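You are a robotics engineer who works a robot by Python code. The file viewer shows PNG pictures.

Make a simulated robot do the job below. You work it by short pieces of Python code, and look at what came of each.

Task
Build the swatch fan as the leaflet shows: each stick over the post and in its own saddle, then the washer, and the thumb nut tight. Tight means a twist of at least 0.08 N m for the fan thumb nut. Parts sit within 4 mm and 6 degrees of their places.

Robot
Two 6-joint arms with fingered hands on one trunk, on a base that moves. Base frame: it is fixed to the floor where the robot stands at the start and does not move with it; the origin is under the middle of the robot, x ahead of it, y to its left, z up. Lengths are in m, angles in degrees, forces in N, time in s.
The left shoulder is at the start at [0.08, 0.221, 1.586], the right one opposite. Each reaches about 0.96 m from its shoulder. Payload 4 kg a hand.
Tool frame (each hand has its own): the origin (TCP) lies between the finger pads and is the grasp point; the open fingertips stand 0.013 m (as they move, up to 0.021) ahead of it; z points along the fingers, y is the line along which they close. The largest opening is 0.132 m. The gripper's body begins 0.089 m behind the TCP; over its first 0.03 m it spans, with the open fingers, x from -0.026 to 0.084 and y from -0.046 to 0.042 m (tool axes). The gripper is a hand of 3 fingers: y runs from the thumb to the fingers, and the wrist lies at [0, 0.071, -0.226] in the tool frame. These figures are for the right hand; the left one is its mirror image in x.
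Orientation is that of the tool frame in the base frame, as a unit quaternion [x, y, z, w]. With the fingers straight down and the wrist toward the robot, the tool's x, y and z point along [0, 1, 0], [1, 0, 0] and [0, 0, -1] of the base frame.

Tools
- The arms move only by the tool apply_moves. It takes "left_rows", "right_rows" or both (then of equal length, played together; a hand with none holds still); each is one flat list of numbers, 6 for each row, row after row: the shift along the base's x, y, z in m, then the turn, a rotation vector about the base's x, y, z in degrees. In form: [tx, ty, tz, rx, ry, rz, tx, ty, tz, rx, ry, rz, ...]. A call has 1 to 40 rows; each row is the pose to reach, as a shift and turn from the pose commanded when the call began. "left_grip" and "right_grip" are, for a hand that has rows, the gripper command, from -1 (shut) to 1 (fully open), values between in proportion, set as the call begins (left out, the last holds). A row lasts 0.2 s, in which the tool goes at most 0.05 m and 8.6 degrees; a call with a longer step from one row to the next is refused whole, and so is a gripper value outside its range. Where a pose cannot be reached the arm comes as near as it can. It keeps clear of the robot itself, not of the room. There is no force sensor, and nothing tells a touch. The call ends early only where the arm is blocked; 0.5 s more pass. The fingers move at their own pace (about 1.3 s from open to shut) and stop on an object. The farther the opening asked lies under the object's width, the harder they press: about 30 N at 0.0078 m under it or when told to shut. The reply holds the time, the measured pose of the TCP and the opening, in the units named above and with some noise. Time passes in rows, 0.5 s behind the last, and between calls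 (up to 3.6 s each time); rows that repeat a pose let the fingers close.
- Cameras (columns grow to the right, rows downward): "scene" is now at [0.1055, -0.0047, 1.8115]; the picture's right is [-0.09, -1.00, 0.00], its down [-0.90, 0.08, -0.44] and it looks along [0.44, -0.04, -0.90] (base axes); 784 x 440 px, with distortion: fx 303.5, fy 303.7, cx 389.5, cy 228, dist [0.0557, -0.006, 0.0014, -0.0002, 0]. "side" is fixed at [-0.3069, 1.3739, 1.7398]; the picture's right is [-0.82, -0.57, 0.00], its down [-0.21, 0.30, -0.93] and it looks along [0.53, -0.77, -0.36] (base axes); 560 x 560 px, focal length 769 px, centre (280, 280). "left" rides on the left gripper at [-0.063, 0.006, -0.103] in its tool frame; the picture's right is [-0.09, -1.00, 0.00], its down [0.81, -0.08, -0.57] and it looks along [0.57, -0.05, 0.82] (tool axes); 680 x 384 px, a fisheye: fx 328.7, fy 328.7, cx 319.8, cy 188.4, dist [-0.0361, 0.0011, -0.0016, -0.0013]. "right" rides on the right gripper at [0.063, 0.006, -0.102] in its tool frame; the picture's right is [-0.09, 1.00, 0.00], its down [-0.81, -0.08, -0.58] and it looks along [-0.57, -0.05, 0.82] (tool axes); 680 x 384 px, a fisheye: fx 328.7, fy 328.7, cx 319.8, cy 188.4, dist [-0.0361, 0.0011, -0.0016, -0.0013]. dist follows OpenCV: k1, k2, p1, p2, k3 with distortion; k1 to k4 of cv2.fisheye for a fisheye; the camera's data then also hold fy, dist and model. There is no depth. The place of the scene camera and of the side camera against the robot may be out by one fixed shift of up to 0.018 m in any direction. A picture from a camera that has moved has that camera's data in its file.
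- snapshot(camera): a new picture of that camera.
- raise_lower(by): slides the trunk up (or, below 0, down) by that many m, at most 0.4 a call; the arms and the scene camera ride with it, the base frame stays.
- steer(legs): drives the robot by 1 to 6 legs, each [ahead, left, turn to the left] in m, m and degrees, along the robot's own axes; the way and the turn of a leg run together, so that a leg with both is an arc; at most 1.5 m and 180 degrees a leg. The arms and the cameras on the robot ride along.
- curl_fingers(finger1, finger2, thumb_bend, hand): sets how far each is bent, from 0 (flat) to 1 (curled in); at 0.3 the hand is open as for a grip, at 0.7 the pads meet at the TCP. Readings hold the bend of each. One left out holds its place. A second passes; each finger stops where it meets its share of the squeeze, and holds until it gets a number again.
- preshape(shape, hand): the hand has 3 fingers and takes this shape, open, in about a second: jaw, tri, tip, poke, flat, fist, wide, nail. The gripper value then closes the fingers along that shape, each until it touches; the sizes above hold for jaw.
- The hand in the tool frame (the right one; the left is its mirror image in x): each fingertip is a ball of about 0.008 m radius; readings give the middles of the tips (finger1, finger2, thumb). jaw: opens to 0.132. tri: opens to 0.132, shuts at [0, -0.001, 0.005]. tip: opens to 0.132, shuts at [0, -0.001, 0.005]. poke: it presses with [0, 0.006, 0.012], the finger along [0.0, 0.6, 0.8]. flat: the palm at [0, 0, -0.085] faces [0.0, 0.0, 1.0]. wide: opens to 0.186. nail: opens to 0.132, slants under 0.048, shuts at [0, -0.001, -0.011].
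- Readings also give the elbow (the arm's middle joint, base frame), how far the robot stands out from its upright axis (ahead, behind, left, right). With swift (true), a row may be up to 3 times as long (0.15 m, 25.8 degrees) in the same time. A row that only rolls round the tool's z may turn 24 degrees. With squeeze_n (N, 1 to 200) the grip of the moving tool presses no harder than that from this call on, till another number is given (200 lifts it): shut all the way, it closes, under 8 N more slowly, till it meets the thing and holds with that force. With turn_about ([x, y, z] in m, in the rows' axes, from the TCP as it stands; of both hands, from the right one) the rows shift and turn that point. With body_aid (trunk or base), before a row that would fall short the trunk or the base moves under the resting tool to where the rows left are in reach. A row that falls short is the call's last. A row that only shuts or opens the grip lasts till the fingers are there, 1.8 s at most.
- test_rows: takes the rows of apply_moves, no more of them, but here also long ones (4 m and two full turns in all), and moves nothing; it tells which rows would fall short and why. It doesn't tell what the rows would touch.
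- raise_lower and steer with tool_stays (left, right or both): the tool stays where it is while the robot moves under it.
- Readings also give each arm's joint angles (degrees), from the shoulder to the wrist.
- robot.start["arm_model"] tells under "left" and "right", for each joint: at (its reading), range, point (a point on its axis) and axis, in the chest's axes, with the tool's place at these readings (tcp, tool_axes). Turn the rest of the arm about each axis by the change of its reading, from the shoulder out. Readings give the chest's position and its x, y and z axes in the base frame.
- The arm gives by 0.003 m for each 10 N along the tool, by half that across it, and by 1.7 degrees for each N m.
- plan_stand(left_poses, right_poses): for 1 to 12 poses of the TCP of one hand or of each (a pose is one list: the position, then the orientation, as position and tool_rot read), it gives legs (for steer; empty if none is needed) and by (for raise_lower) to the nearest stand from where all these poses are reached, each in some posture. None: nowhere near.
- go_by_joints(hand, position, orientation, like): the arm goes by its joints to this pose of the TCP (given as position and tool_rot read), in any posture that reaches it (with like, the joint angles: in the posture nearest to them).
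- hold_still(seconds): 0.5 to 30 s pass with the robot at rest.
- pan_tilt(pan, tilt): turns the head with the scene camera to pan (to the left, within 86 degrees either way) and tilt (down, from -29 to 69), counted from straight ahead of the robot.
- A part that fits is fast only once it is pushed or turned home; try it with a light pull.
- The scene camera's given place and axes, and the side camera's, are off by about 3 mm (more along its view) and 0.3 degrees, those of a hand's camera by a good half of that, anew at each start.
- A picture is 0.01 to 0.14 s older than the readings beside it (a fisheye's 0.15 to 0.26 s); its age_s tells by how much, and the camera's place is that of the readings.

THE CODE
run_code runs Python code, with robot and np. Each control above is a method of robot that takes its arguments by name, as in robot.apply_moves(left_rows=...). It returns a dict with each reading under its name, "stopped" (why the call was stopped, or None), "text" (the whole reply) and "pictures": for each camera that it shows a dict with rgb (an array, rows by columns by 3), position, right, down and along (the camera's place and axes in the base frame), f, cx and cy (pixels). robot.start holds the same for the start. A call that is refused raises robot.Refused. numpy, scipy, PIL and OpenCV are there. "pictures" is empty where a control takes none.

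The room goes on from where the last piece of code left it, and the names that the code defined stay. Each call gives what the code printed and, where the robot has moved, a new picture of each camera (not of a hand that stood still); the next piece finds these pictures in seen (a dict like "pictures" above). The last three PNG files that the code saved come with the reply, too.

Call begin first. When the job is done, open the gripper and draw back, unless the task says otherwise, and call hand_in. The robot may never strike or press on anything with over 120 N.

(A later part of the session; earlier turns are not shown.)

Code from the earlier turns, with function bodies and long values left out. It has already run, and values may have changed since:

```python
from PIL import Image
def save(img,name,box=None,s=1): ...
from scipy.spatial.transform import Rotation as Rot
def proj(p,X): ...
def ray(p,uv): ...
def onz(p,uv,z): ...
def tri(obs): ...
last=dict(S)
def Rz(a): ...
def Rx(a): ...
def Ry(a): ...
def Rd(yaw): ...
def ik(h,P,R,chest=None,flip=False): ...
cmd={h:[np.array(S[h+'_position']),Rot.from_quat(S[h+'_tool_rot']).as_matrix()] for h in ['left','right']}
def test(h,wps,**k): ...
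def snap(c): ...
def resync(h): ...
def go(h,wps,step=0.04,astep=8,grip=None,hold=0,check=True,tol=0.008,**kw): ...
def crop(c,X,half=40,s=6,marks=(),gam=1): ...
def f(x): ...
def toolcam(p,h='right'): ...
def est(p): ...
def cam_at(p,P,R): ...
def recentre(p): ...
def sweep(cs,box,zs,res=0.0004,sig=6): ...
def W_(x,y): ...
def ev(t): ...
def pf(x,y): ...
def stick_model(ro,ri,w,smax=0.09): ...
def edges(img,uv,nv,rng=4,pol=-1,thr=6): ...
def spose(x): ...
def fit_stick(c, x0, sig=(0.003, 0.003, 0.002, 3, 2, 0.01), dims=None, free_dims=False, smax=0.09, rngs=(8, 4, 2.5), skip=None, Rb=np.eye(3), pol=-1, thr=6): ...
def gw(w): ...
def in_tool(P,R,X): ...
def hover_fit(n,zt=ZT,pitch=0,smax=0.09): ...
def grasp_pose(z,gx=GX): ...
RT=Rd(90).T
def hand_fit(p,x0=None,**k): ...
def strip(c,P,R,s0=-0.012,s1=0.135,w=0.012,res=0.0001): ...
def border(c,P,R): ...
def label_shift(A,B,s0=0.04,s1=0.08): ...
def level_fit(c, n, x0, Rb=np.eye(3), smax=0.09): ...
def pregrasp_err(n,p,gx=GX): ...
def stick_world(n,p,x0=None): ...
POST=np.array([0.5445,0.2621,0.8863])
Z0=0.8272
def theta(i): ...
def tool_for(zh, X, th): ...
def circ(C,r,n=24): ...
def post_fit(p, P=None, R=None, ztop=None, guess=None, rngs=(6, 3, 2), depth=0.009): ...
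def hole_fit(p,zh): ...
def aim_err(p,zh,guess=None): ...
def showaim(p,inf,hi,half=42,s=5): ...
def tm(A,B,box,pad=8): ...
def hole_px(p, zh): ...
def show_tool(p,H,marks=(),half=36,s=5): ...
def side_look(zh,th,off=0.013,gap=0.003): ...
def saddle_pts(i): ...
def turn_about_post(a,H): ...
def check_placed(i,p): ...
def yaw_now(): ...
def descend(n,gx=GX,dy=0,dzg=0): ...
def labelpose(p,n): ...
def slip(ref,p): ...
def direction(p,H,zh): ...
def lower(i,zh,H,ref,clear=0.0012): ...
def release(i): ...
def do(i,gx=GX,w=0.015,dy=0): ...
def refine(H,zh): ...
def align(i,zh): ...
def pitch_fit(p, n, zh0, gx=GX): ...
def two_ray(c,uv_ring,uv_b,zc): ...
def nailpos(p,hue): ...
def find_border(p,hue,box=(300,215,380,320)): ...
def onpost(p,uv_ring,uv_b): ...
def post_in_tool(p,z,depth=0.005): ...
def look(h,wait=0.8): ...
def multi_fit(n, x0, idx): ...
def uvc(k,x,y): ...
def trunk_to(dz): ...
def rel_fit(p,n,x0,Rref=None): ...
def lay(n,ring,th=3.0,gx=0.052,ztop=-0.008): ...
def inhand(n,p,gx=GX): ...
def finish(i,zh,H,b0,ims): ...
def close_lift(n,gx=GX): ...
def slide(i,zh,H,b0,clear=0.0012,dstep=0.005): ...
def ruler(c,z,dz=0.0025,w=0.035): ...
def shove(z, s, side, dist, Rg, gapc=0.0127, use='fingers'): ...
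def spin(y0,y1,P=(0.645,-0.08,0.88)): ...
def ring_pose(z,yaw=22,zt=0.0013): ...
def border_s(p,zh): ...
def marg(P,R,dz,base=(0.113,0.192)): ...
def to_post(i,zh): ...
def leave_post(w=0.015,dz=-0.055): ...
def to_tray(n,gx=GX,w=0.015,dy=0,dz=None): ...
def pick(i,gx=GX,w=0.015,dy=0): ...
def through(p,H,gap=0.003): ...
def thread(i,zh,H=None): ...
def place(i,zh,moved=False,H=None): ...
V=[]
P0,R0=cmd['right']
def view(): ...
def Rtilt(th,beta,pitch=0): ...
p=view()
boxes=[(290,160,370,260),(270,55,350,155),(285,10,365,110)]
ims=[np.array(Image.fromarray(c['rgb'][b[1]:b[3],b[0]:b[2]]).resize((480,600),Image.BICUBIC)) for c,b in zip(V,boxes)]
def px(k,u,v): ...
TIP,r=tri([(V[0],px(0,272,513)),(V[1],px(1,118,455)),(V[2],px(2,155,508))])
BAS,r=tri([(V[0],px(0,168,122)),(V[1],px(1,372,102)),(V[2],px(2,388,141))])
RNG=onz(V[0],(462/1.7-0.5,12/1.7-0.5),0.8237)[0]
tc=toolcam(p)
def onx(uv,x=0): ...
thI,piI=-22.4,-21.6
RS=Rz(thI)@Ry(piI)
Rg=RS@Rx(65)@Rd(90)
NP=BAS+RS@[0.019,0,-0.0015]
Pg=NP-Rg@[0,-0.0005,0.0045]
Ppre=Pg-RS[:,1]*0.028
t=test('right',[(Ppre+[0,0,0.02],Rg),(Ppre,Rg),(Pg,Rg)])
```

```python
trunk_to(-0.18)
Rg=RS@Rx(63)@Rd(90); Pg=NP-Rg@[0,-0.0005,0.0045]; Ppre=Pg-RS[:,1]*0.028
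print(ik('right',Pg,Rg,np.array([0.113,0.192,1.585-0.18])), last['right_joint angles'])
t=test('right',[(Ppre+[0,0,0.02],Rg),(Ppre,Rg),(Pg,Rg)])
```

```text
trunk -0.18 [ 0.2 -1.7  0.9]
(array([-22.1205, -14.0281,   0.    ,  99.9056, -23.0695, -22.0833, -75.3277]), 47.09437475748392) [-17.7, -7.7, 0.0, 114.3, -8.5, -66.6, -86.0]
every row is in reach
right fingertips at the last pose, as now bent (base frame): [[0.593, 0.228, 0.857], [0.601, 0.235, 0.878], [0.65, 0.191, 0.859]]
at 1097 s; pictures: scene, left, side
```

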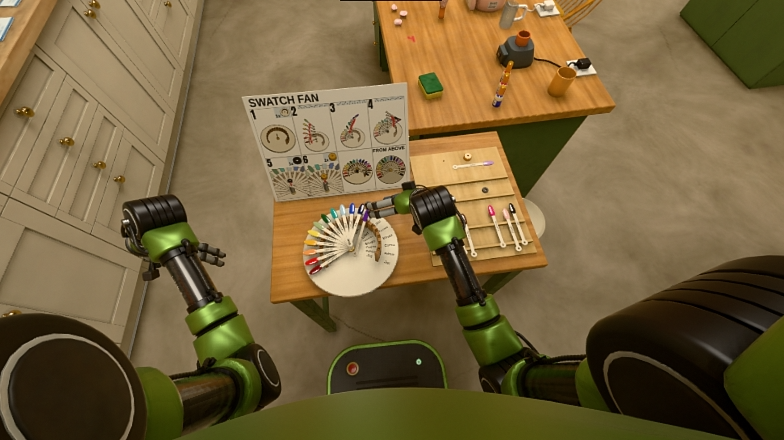

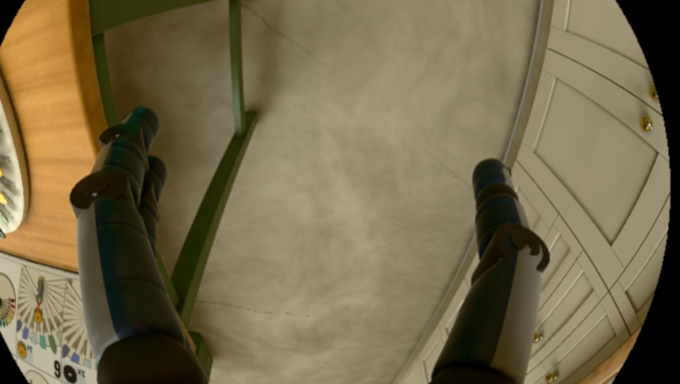

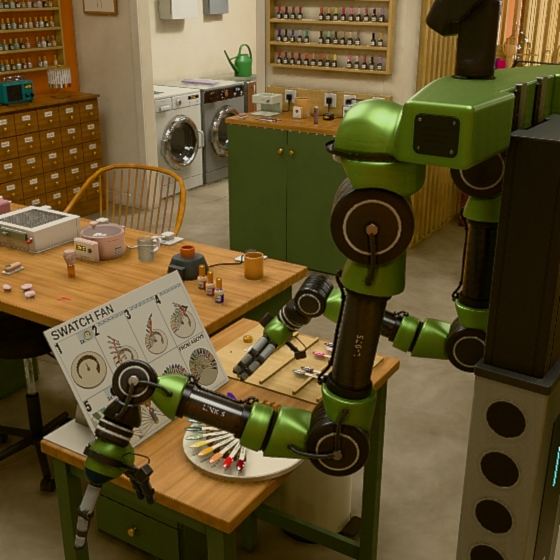

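```python
print(R0)
import types
used=set()
for k,v in list(globals().items()):
    if isinstance(v,types.FunctionType):
        def names(co):
            s=set(co.co_names)
            for c_ in co.co_consts:
                if isinstance(c_,types.CodeType): s|=names(c_)
            return s
        used|={x for x in names(v.__code__) if x in globals() and not callable(globals()[x]) and not isinstance(globals()[x],types.ModuleType)}
print(sorted(used))
```

```text
[[-0.8446  0.5353 -0.    ]
 [ 0.5353  0.8446 -0.    ]
 [-0.     -0.     -1.    ]]
['AM', 'BX', 'CC', 'DIM', 'G', 'GX', 'HE', 'IDX', 'NAMES', 'POST', 'R0', 'RT', 'ST', 'T', 'T0', 'TC', 'TH_', 'TPL', 'TRK', 'V', 'YOFF', 'Z0', 'ZB', 'ZT', 'boxes', 'cmd', 'fm', 'last', 'r_', 'robot', 'sift', 'tc', 'x']
at 1097 s; pictures: none, as the robot has not moved
```

```python
R0=np.array([[0,1,0],[1,0,0],[0,0,-1.0]]).T
print(Rd(90).round(2), RT)
def Rd(yaw,_B=R0.copy()): return Rz(yaw)@_B
for k,v in list(globals().items()):
    if isinstance(v,types.FunctionType):
        u=names(v.__code__)&{'T','V','x','r_','T0','tc','boxes','fm','BX','R0'}
        if u: print(k,u)
resync('right') if False else None
Rg=RS@Rx(63)@Rd(90); Pg=NP-Rg@[0,-0.0005,0.0045]; Ppre=Pg-RS[:,1]*0.028; print(Rg.round(2),Pg)
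for dz in (-0.025,-0.06,-0.1,-0.18): print(dz,ik('right',Pg,Rg,np.array([0.113,0.192,1.585+dz])))
t=test('right',[([0.625,0.165,0.915],Rtilt(-24,52)),(Ppre+[0,0,0.02],Rg),(Ppre,Rg),(Pg,Rg)])
```

```text
[[-1.  0.  0.]
 [ 0.  1.  0.]
 [ 0.  0. -1.]] [[-1.  0.  0.]
 [ 0.  1.  0.]
 [ 0.  0. -1.]]
proj {'T'}
fk {'T'}
ik {'T', 'x'}
path {'T'}
rows_of {'T'}
go {'T'}
state {'T'}
rebase {'T'}
tracks {'T'}
BA {'T', 'r_'}
mosaic {'fm'}
sad {'r_'}
f {'r_'}
est {'T'}
sweep {'T', 'fm'}
onx {'tc'}
fit_stick {'T', 'r_', 'x'}
in_tool {'T'}
theta {'T0'}
post_fit {'r_', 'x'}
showaim {'T'}
hole_px {'r_', 'x'}
side_look {'r_'}
saddle_pts {'r_'}
check_placed {'r_'}
to_tray {'r_'}
labelpose {'BX'}
align {'r_'}
slip {'BX'}
thread {'r_'}
direction {'r_'}
lower {'T', 'r_'}
through {'T'}
refine {'r_'}
two_ray {'x'}
onpost {'r_'}
post_in_tool {'T', 'r_'}
border_s {'r_'}
slide {'T', 'r_'}
multi_fit {'fm', 'r_'}
rel_fit {'T'}
through_old {'T'}
view {'V'}
px {'boxes'}
[[-0.86 -0.13  0.49]
 [ 0.35  0.54  0.76]
 [-0.37  0.83 -0.42]] [0.6209 0.2071 0.8665]
-0.025 (array([-18.467 ,  -1.9276,   0.    ,  69.6135,   7.0321, -37.1995, -58.0112]), 64.07241799667453)
-0.06 (array([-18.4654,  -4.4866,   0.    ,  78.7627,   6.1465, -43.7468, -56.8494]), 61.51338437203525)
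-0.1 (array([-18.4637,  -6.5074,   0.    ,  87.8228,   5.4878, -50.7504, -55.8811]), 59.17716772530058)
-0.18 (array([-18.4602,  -8.2322,   0.    , 102.985 ,   4.7235, -64.1358, -54.4703]), 44.015030719847886)
every row is in reach
right fingertips at the last pose, as now bent (base frame): [[0.609, 0.234, 0.886], [0.63, 0.226, 0.895], [0.628, 0.193, 0.836]]
at 1097 s; pictures: scene, side
```

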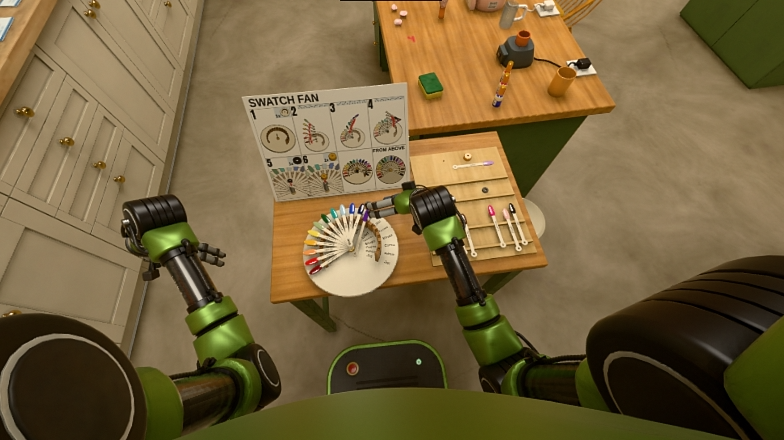

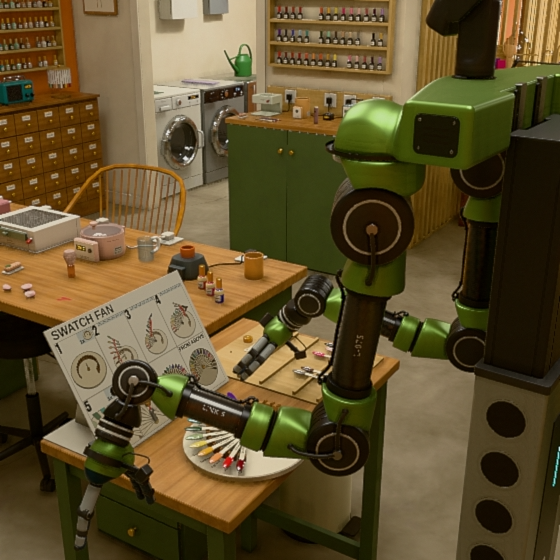

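```python
trunk_to(-0.07)
go('right',[([0.625,0.165,0.915],Rtilt(-24,52)),(Ppre+[0,0,0.02],Rg)],step=0.01,astep=5,grip=gw(0.018))
p=look('right'); recentre(p)
go('right',[(Ppre,Rg)],step=0.005); p=look('right'); c=cam_at(p,*est(p)); print(est(p)[0]-Ppre)
im,_=crop(c,NP,110,4,[(np.array([TIP,BAS,RNG,NP]),(0,255,0))]); save(im,'a.png')
```

```text
trunk -0.07 [-0.7  0.6 -1.3]
[0.0005 0.0009 0.002 ]
at 1108 s; pictures: scene, right, left, side, a.png
```

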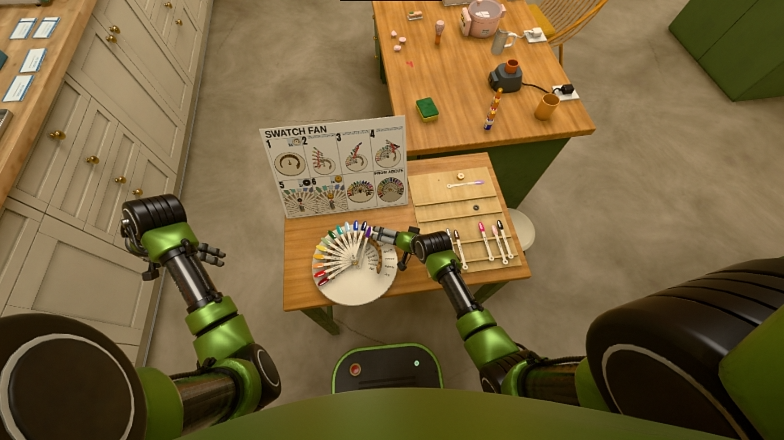

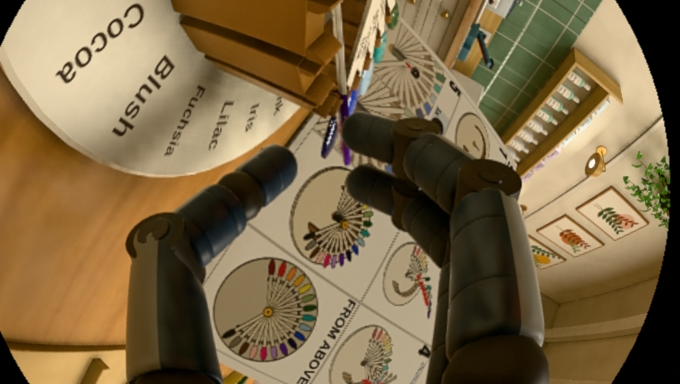

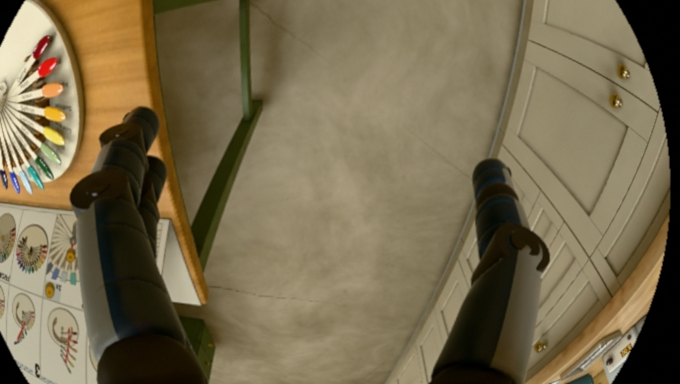

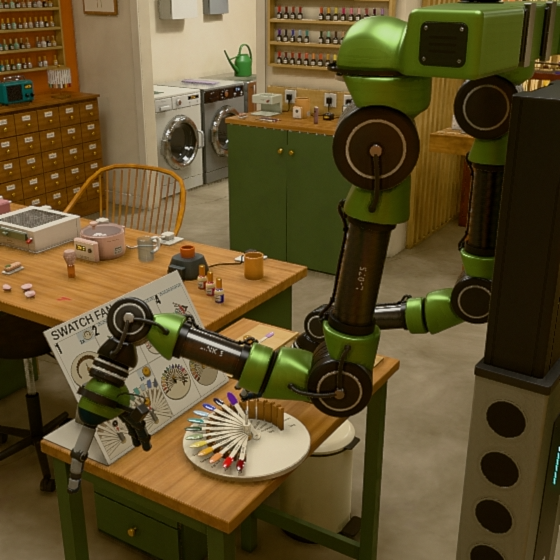

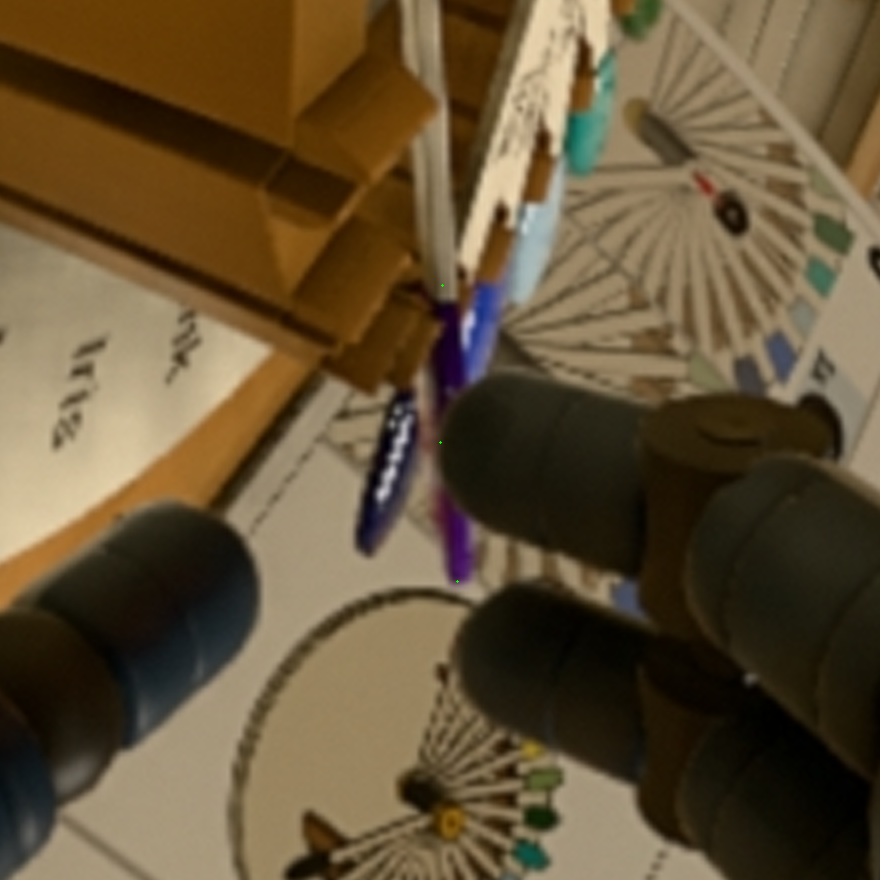

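```python
recentre(p); go('right',[(Pg-RS[:,1]*0.010+RS[:,2]*0.0005,Rg)],step=0.004); q0=look('right',0.5); recentre(q0)
go('right',[(Pg+RS[:,2]*0.0005,Rg)],step=0.003); p=look('right'); c=cam_at(p,*est(p)); print(est(p)[0]-Pg)
im,_=crop(c,NP,90,5,[(np.array([TIP,BAS,RNG,NP]),(0,255,0))]); save(im,'a.png')
```

```text
[-0.0006  0.0004  0.0012]
at 1112 s; pictures: scene, right, side, a.png
```

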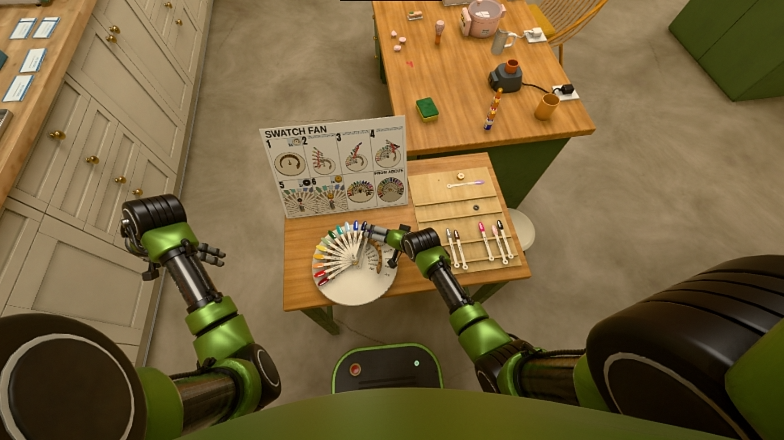

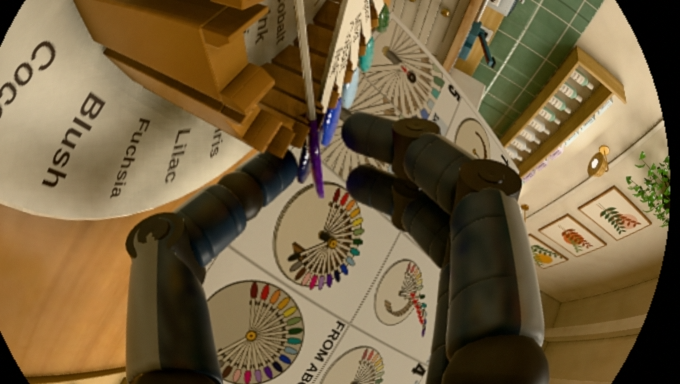

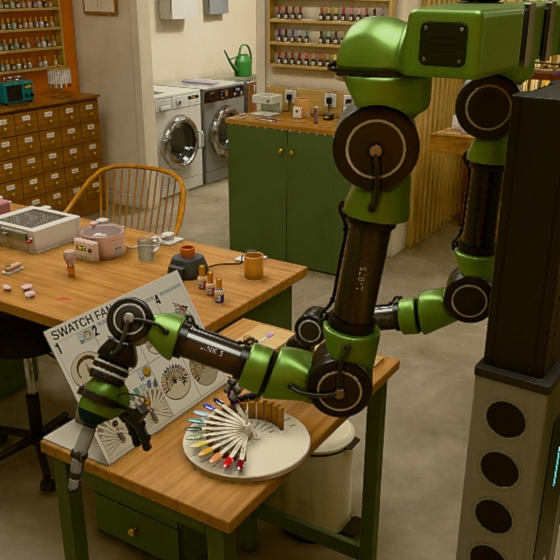

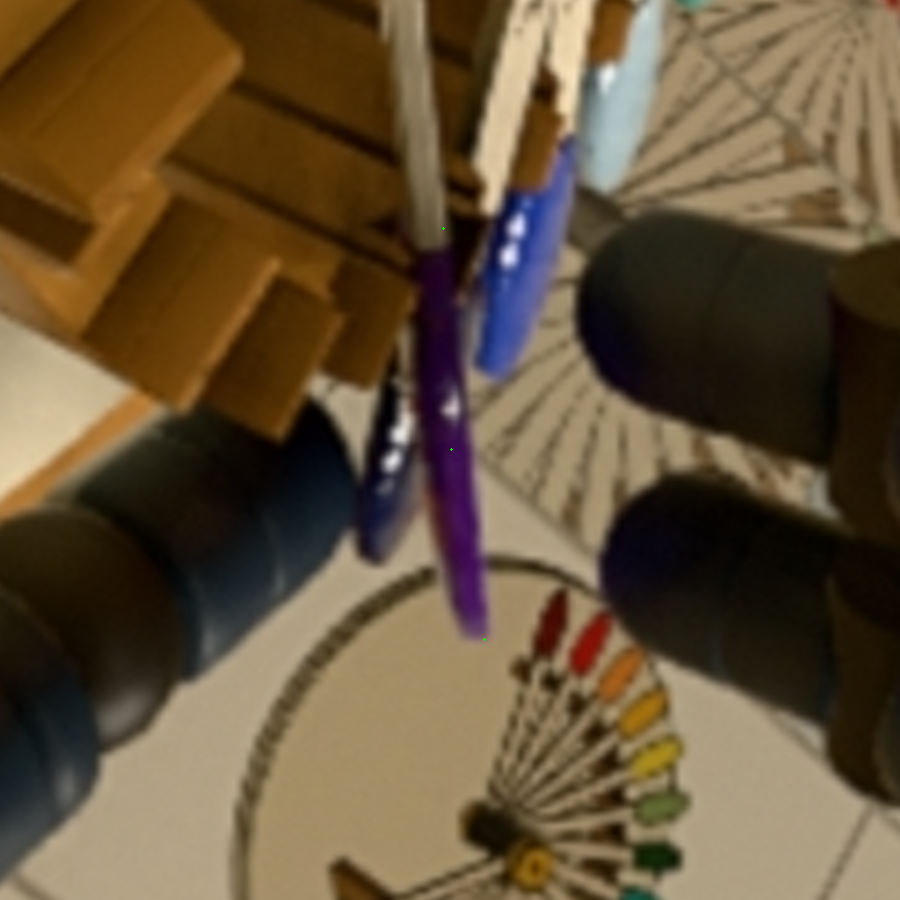

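```python
recentre(p); go('right',[(cmd['right'][0]-Rg[:,1]*0.0006,Rg)])
go('right',[tuple(cmd['right'])],grip=-1,squeeze_n=6,hold=10); q0=look('right',0.5); print(last['right_gripper_width'],last['right_fingertips'])
go('right',[(cmd['right'][0]+[0,0,0.008]-RS[:,1]*0.002,Rg)],step=0.003); q1=look('right',0.5); print(last['right_gripper_width'])
save(np.hstack([q['rgb'][0:240,230:420] for q in (q0,q1)]),'a.png',None,3)
```

```text
0.0002 [[0.0122, 0.0054, 0.0065], [-0.0121, 0.0018, 0.0044], [0.0004, -0.0005, 0.0018]]
0.0002
at 1119 s; pictures: scene, right, side, a.png
```

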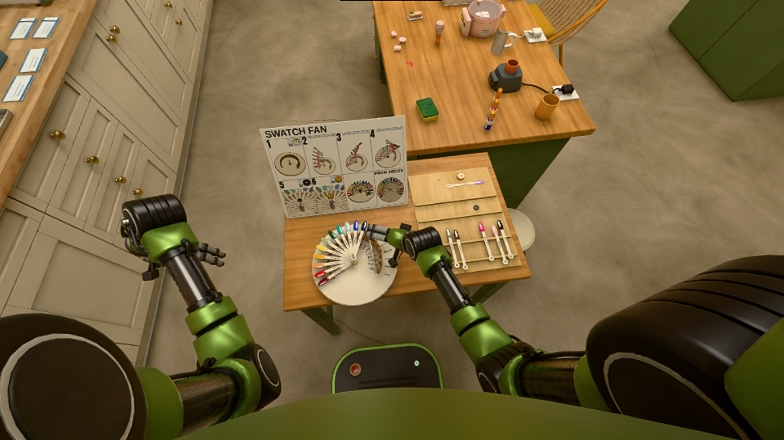

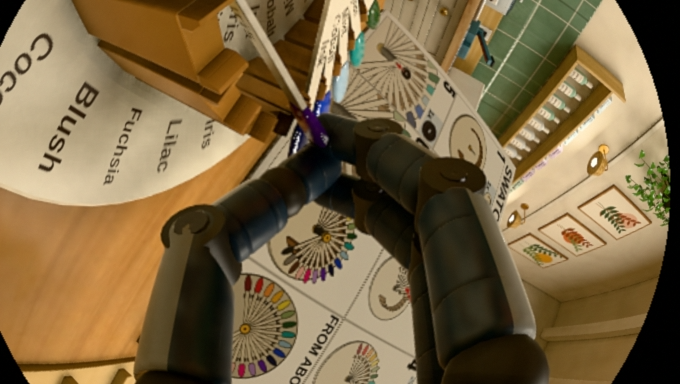

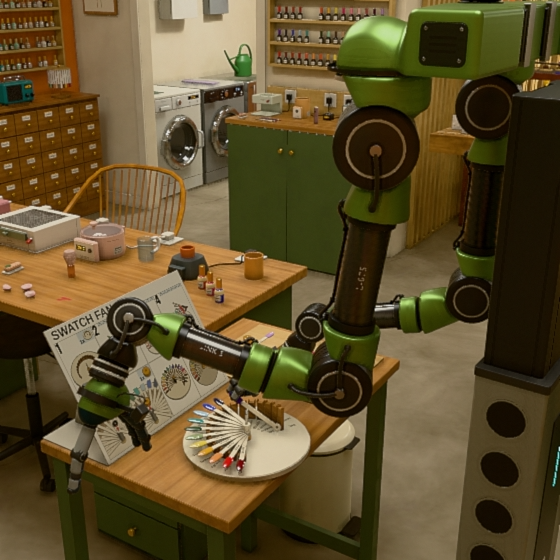

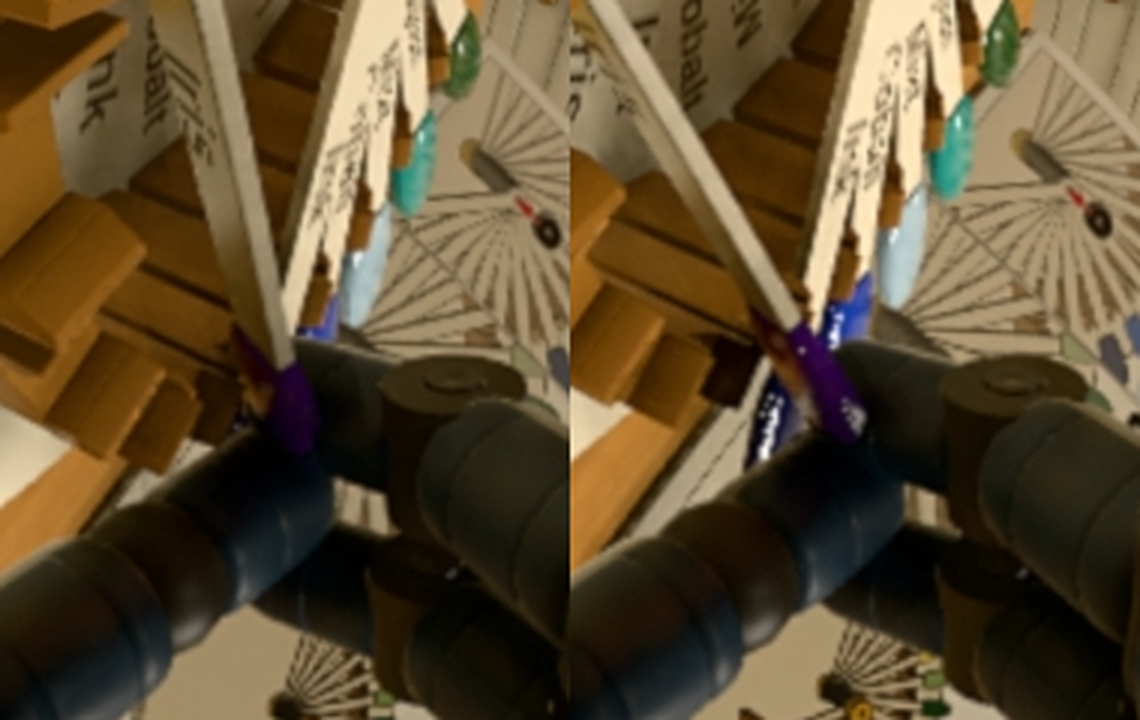

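```python
s_=snap('side'); save(s_['rgb'],'a.png',(190,360,320,470),7); s2=snap('scene'); save(s2['rgb'],'b.png',(310,205,430,305),7.5); save(q1['rgb'],'c.png',(180,0,420,220),4)
```

```text
at 1119 s; pictures: a.png, b.png, c.png
```

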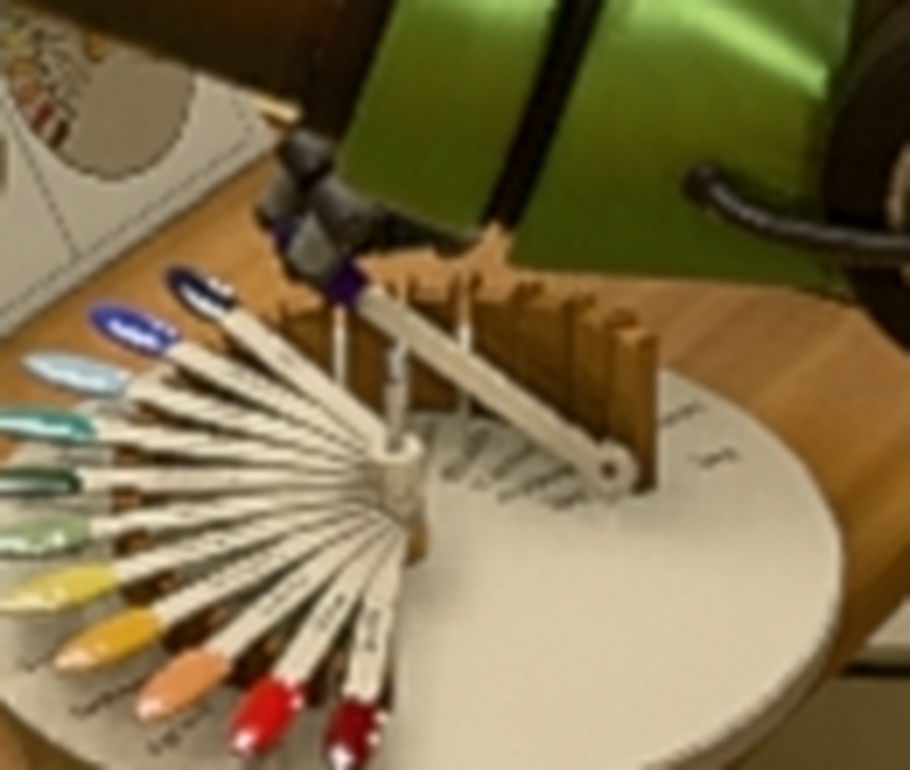

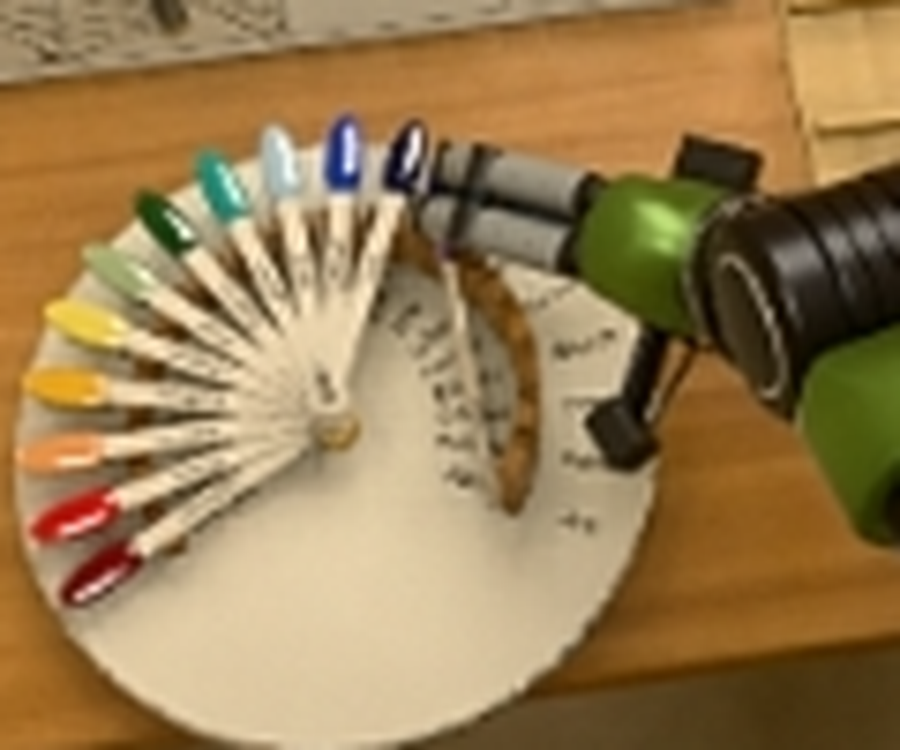

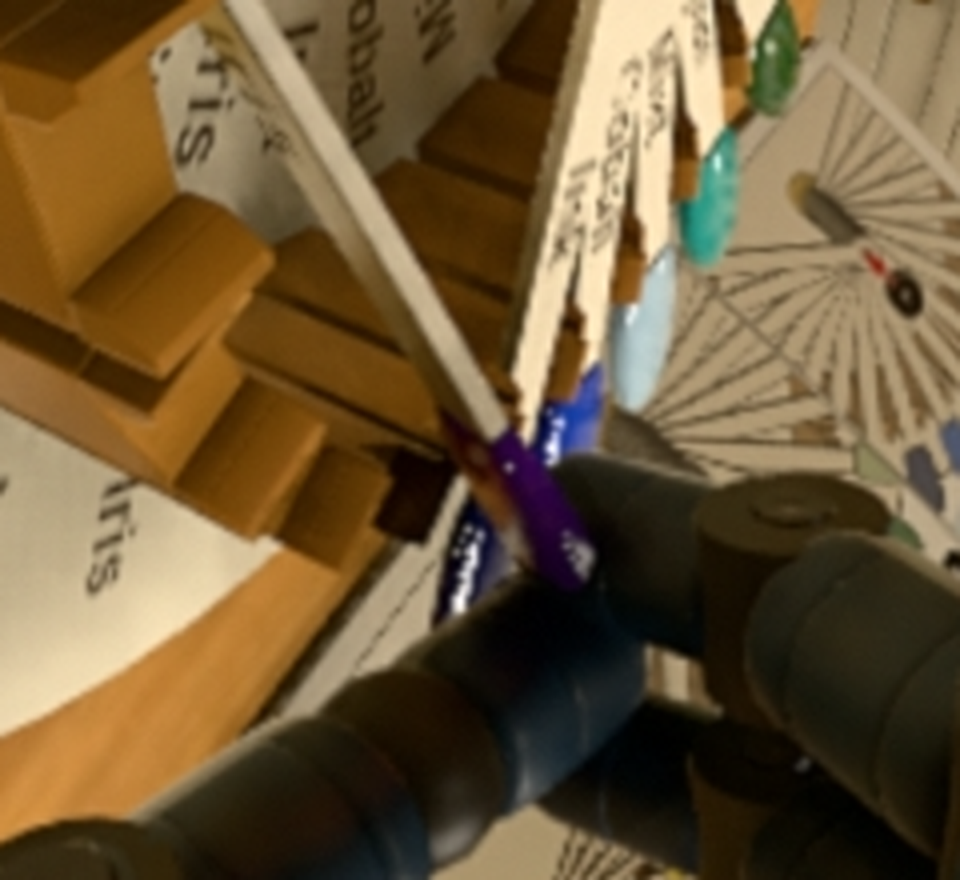

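```python
go('right',[(cmd['right'][0]+[0,0,0.010],Rg)],step=0.003); q2=look('right',0.5); print(last['right_gripper_width'],last['right_fingertips'],last['right_bend'])
s3=snap('side'); s4=snap('scene')
save(np.hstack([s_['rgb'][360:470,200:310],s3['rgb'][360:470,200:310]]),'a.png',None,6)
save(np.hstack([s2['rgb'][205:305,330:420],s4['rgb'][205:305,330:420]]),'b.png',None,6.5)
save(np.hstack([q['rgb'][0:220,200:400] for q in (q1,q2)]),'c.png',None,3)
```

```text
0.0002 [[0.0129, 0.0037, 0.0057], [-0.012, -0.0005, 0.0027], [0.0008, 0.0019, 0.0026]] [0.71, 0.74, 0.7]
at 1121 s; pictures: scene, right, side, a.png, b.png, c.png
```

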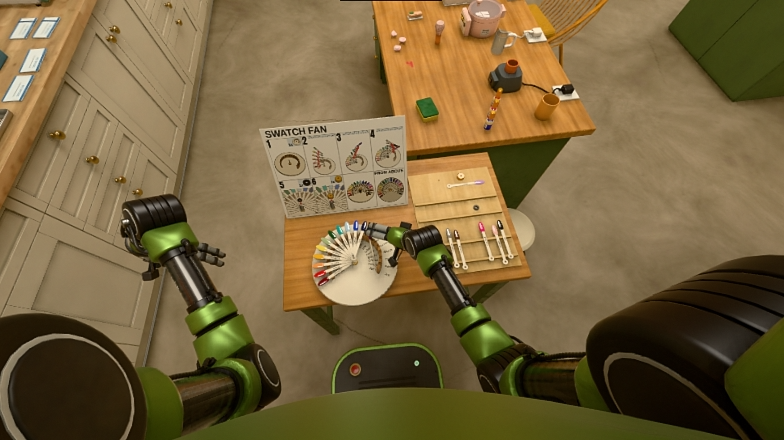

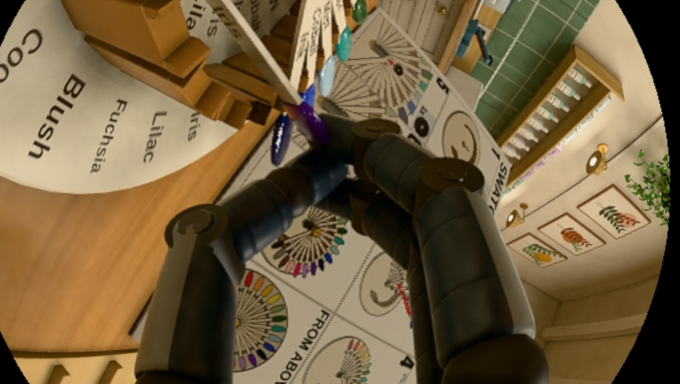

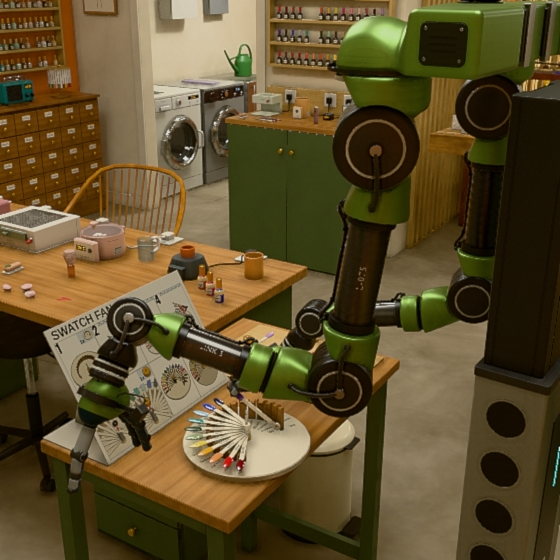

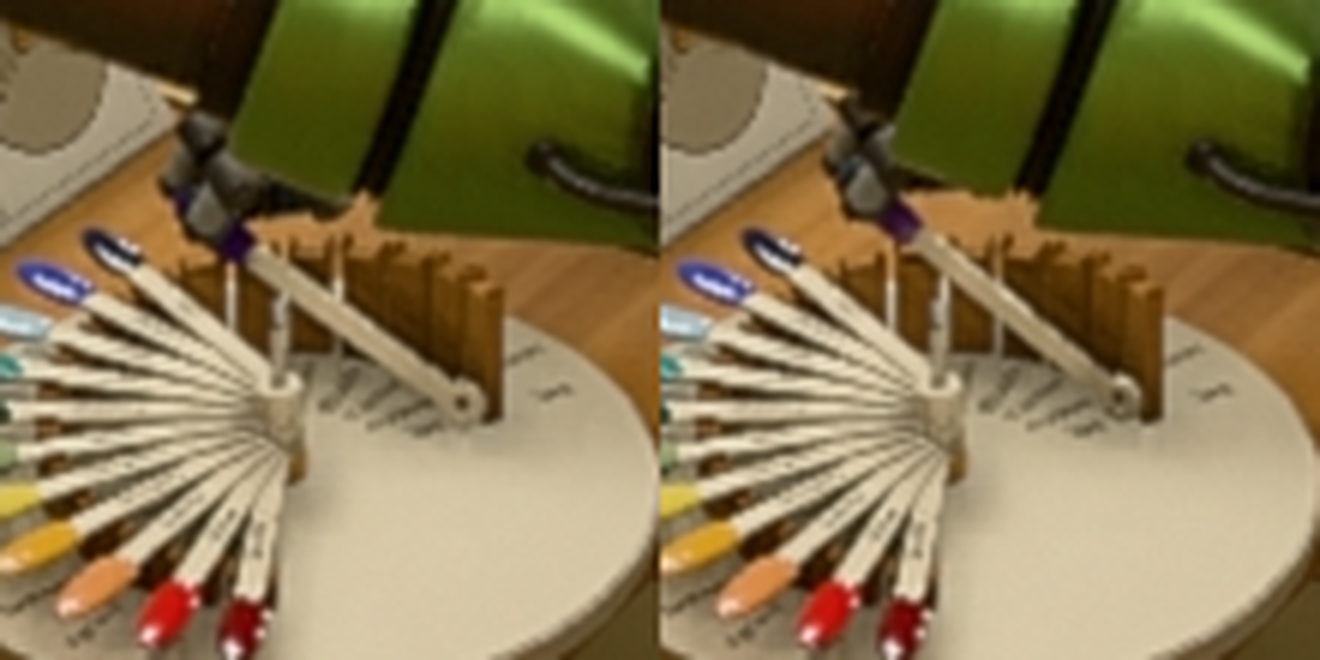

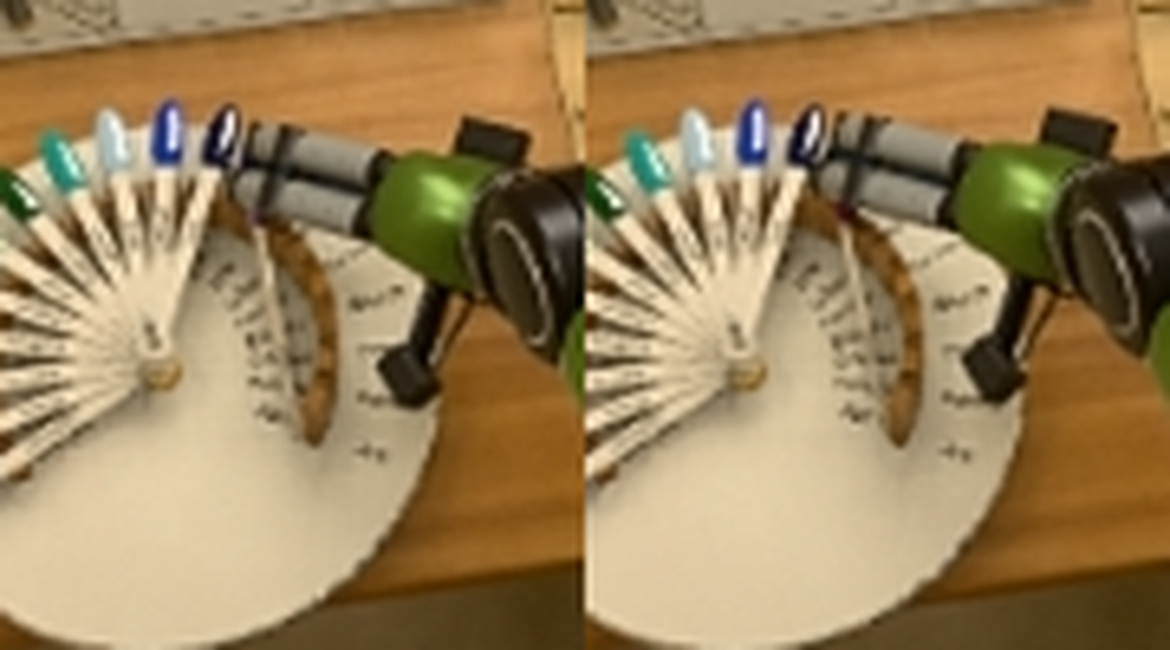

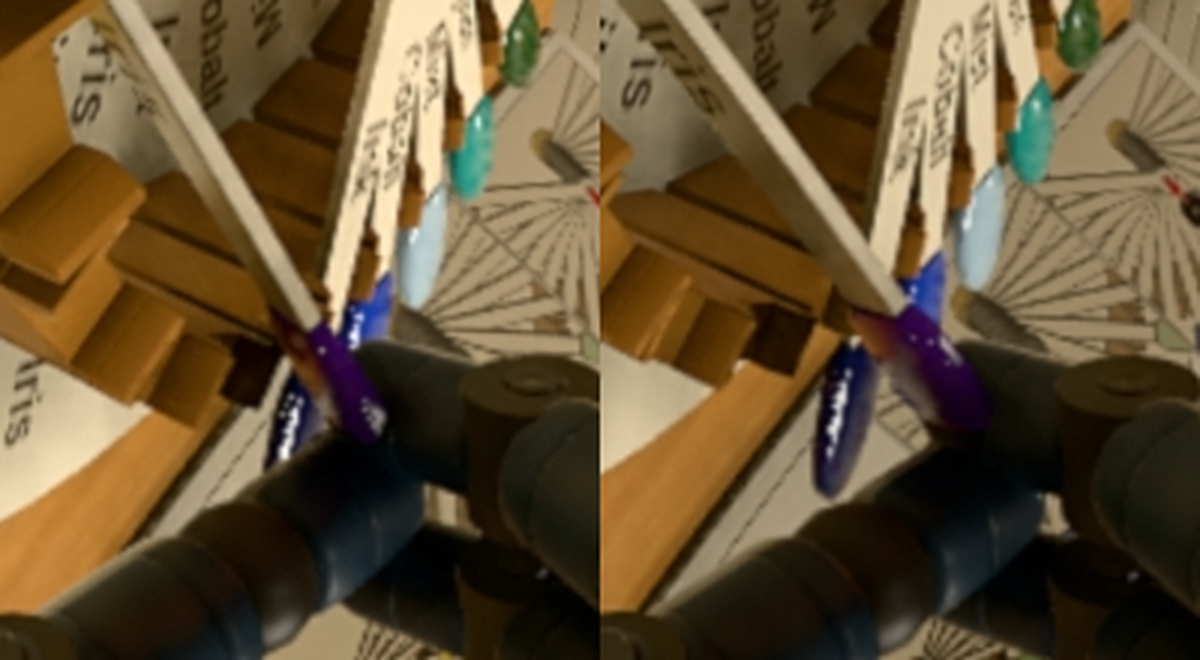

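```python
recentre(q2); P,R=cmd['right']; ax=np.array([0.87,0.08,0.48]); ax/=np.linalg.norm(ax); C=P+R@[0.007,0,0.003]; ims=[]; ims2=[]
for a_,dzz in ((-15,-0.002),(-30,-0.005)):
    Q=Rot.from_rotvec(ax*np.radians(a_)).as_matrix()
    go('right',[(C+Q@(P-C)+[0,0,dzz],Q@R)],step=0.003,astep=2.5); q=look('right',0.5); ims.append(q['rgb'][0:220,160:400]); ims2.append(snap('side')['rgb'][360:470,200:310])
print(last['right_fingertips'],last['right_bend'])
save(np.hstack(ims),'a.png',None,2.6); save(np.hstack(ims2),'b.png',None,5.5); save(snap('scene')['rgb'],'c.png',(320,205,420,305),7)
```

```text
[[0.012, 0.0024, 0.005], [-0.0121, -0.0007, 0.0023], [-0.0004, 0.002, 0.0011]] [0.72, 0.74, 0.7]
at 1125 s; pictures: scene, right, side, a.png, b.png, c.png
```

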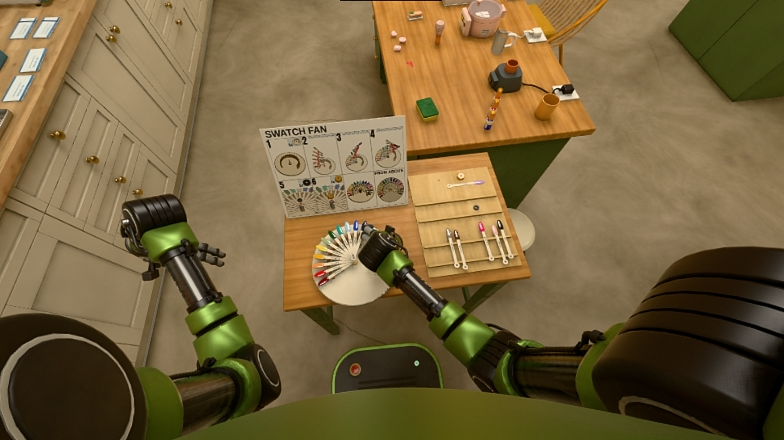

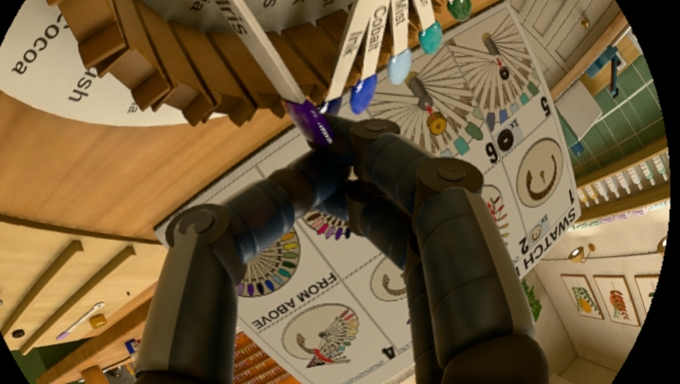

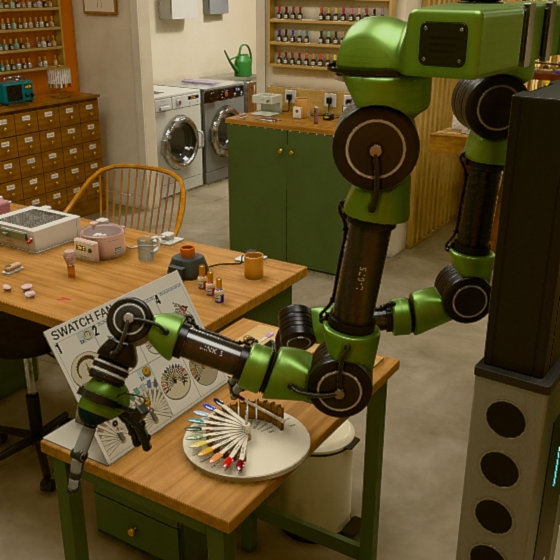

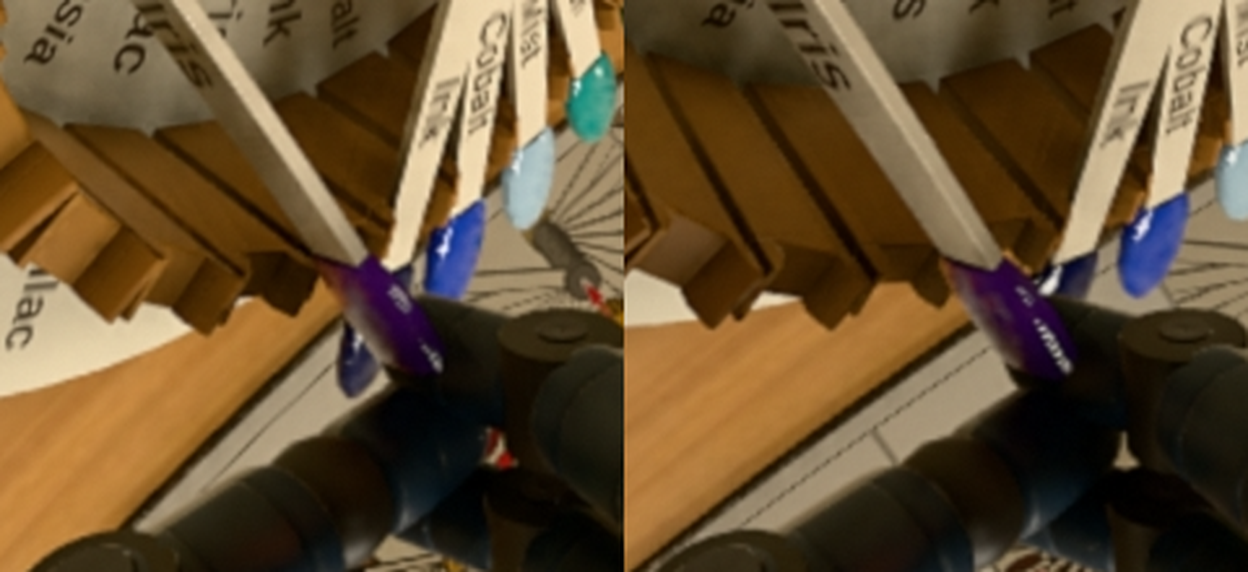

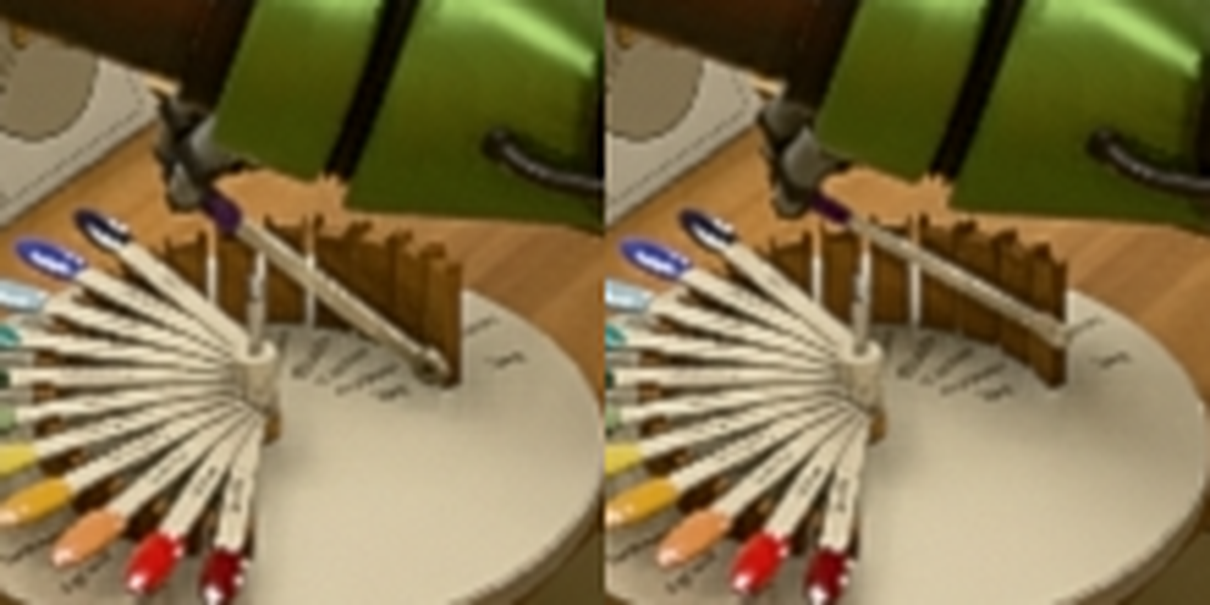

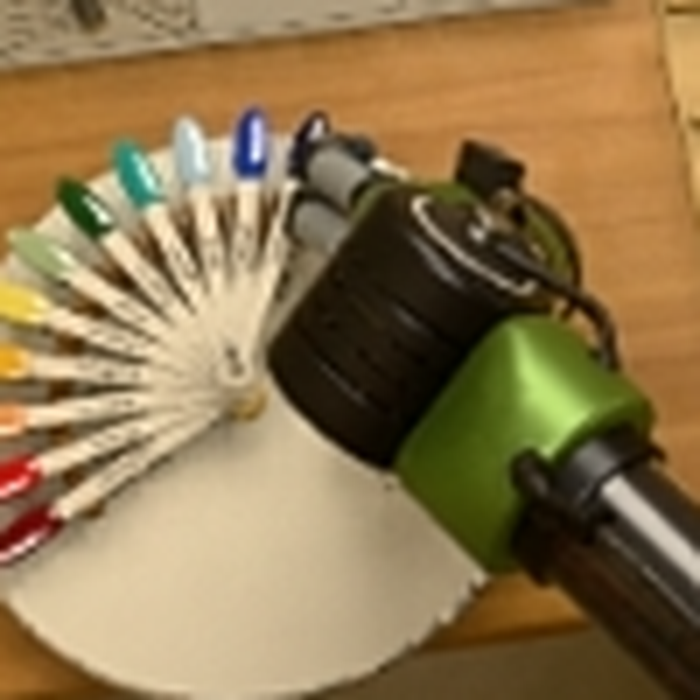

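```python
q=look('right',0.5); sd=snap('side')
save(q['rgb'],'a.png',(195,0,355,160),6); save(sd['rgb'],'b.png',(220,380,300,450),12)
print(est(q)[0], est(q)[1].round(2)); print(proj(sd,np.array([POST,[*POST[:2],Z0+0.0024*11]])))
```

```text
[0.6189 0.2062 0.8817] [[-0.75  0.02  0.66]
 [ 0.35  0.86  0.36]
 [-0.56  0.5  -0.66]]
[[249.144  419.9491]
 [249.3675 433.3895]]
at 1125 s; pictures: scene, side, a.png, b.png
```

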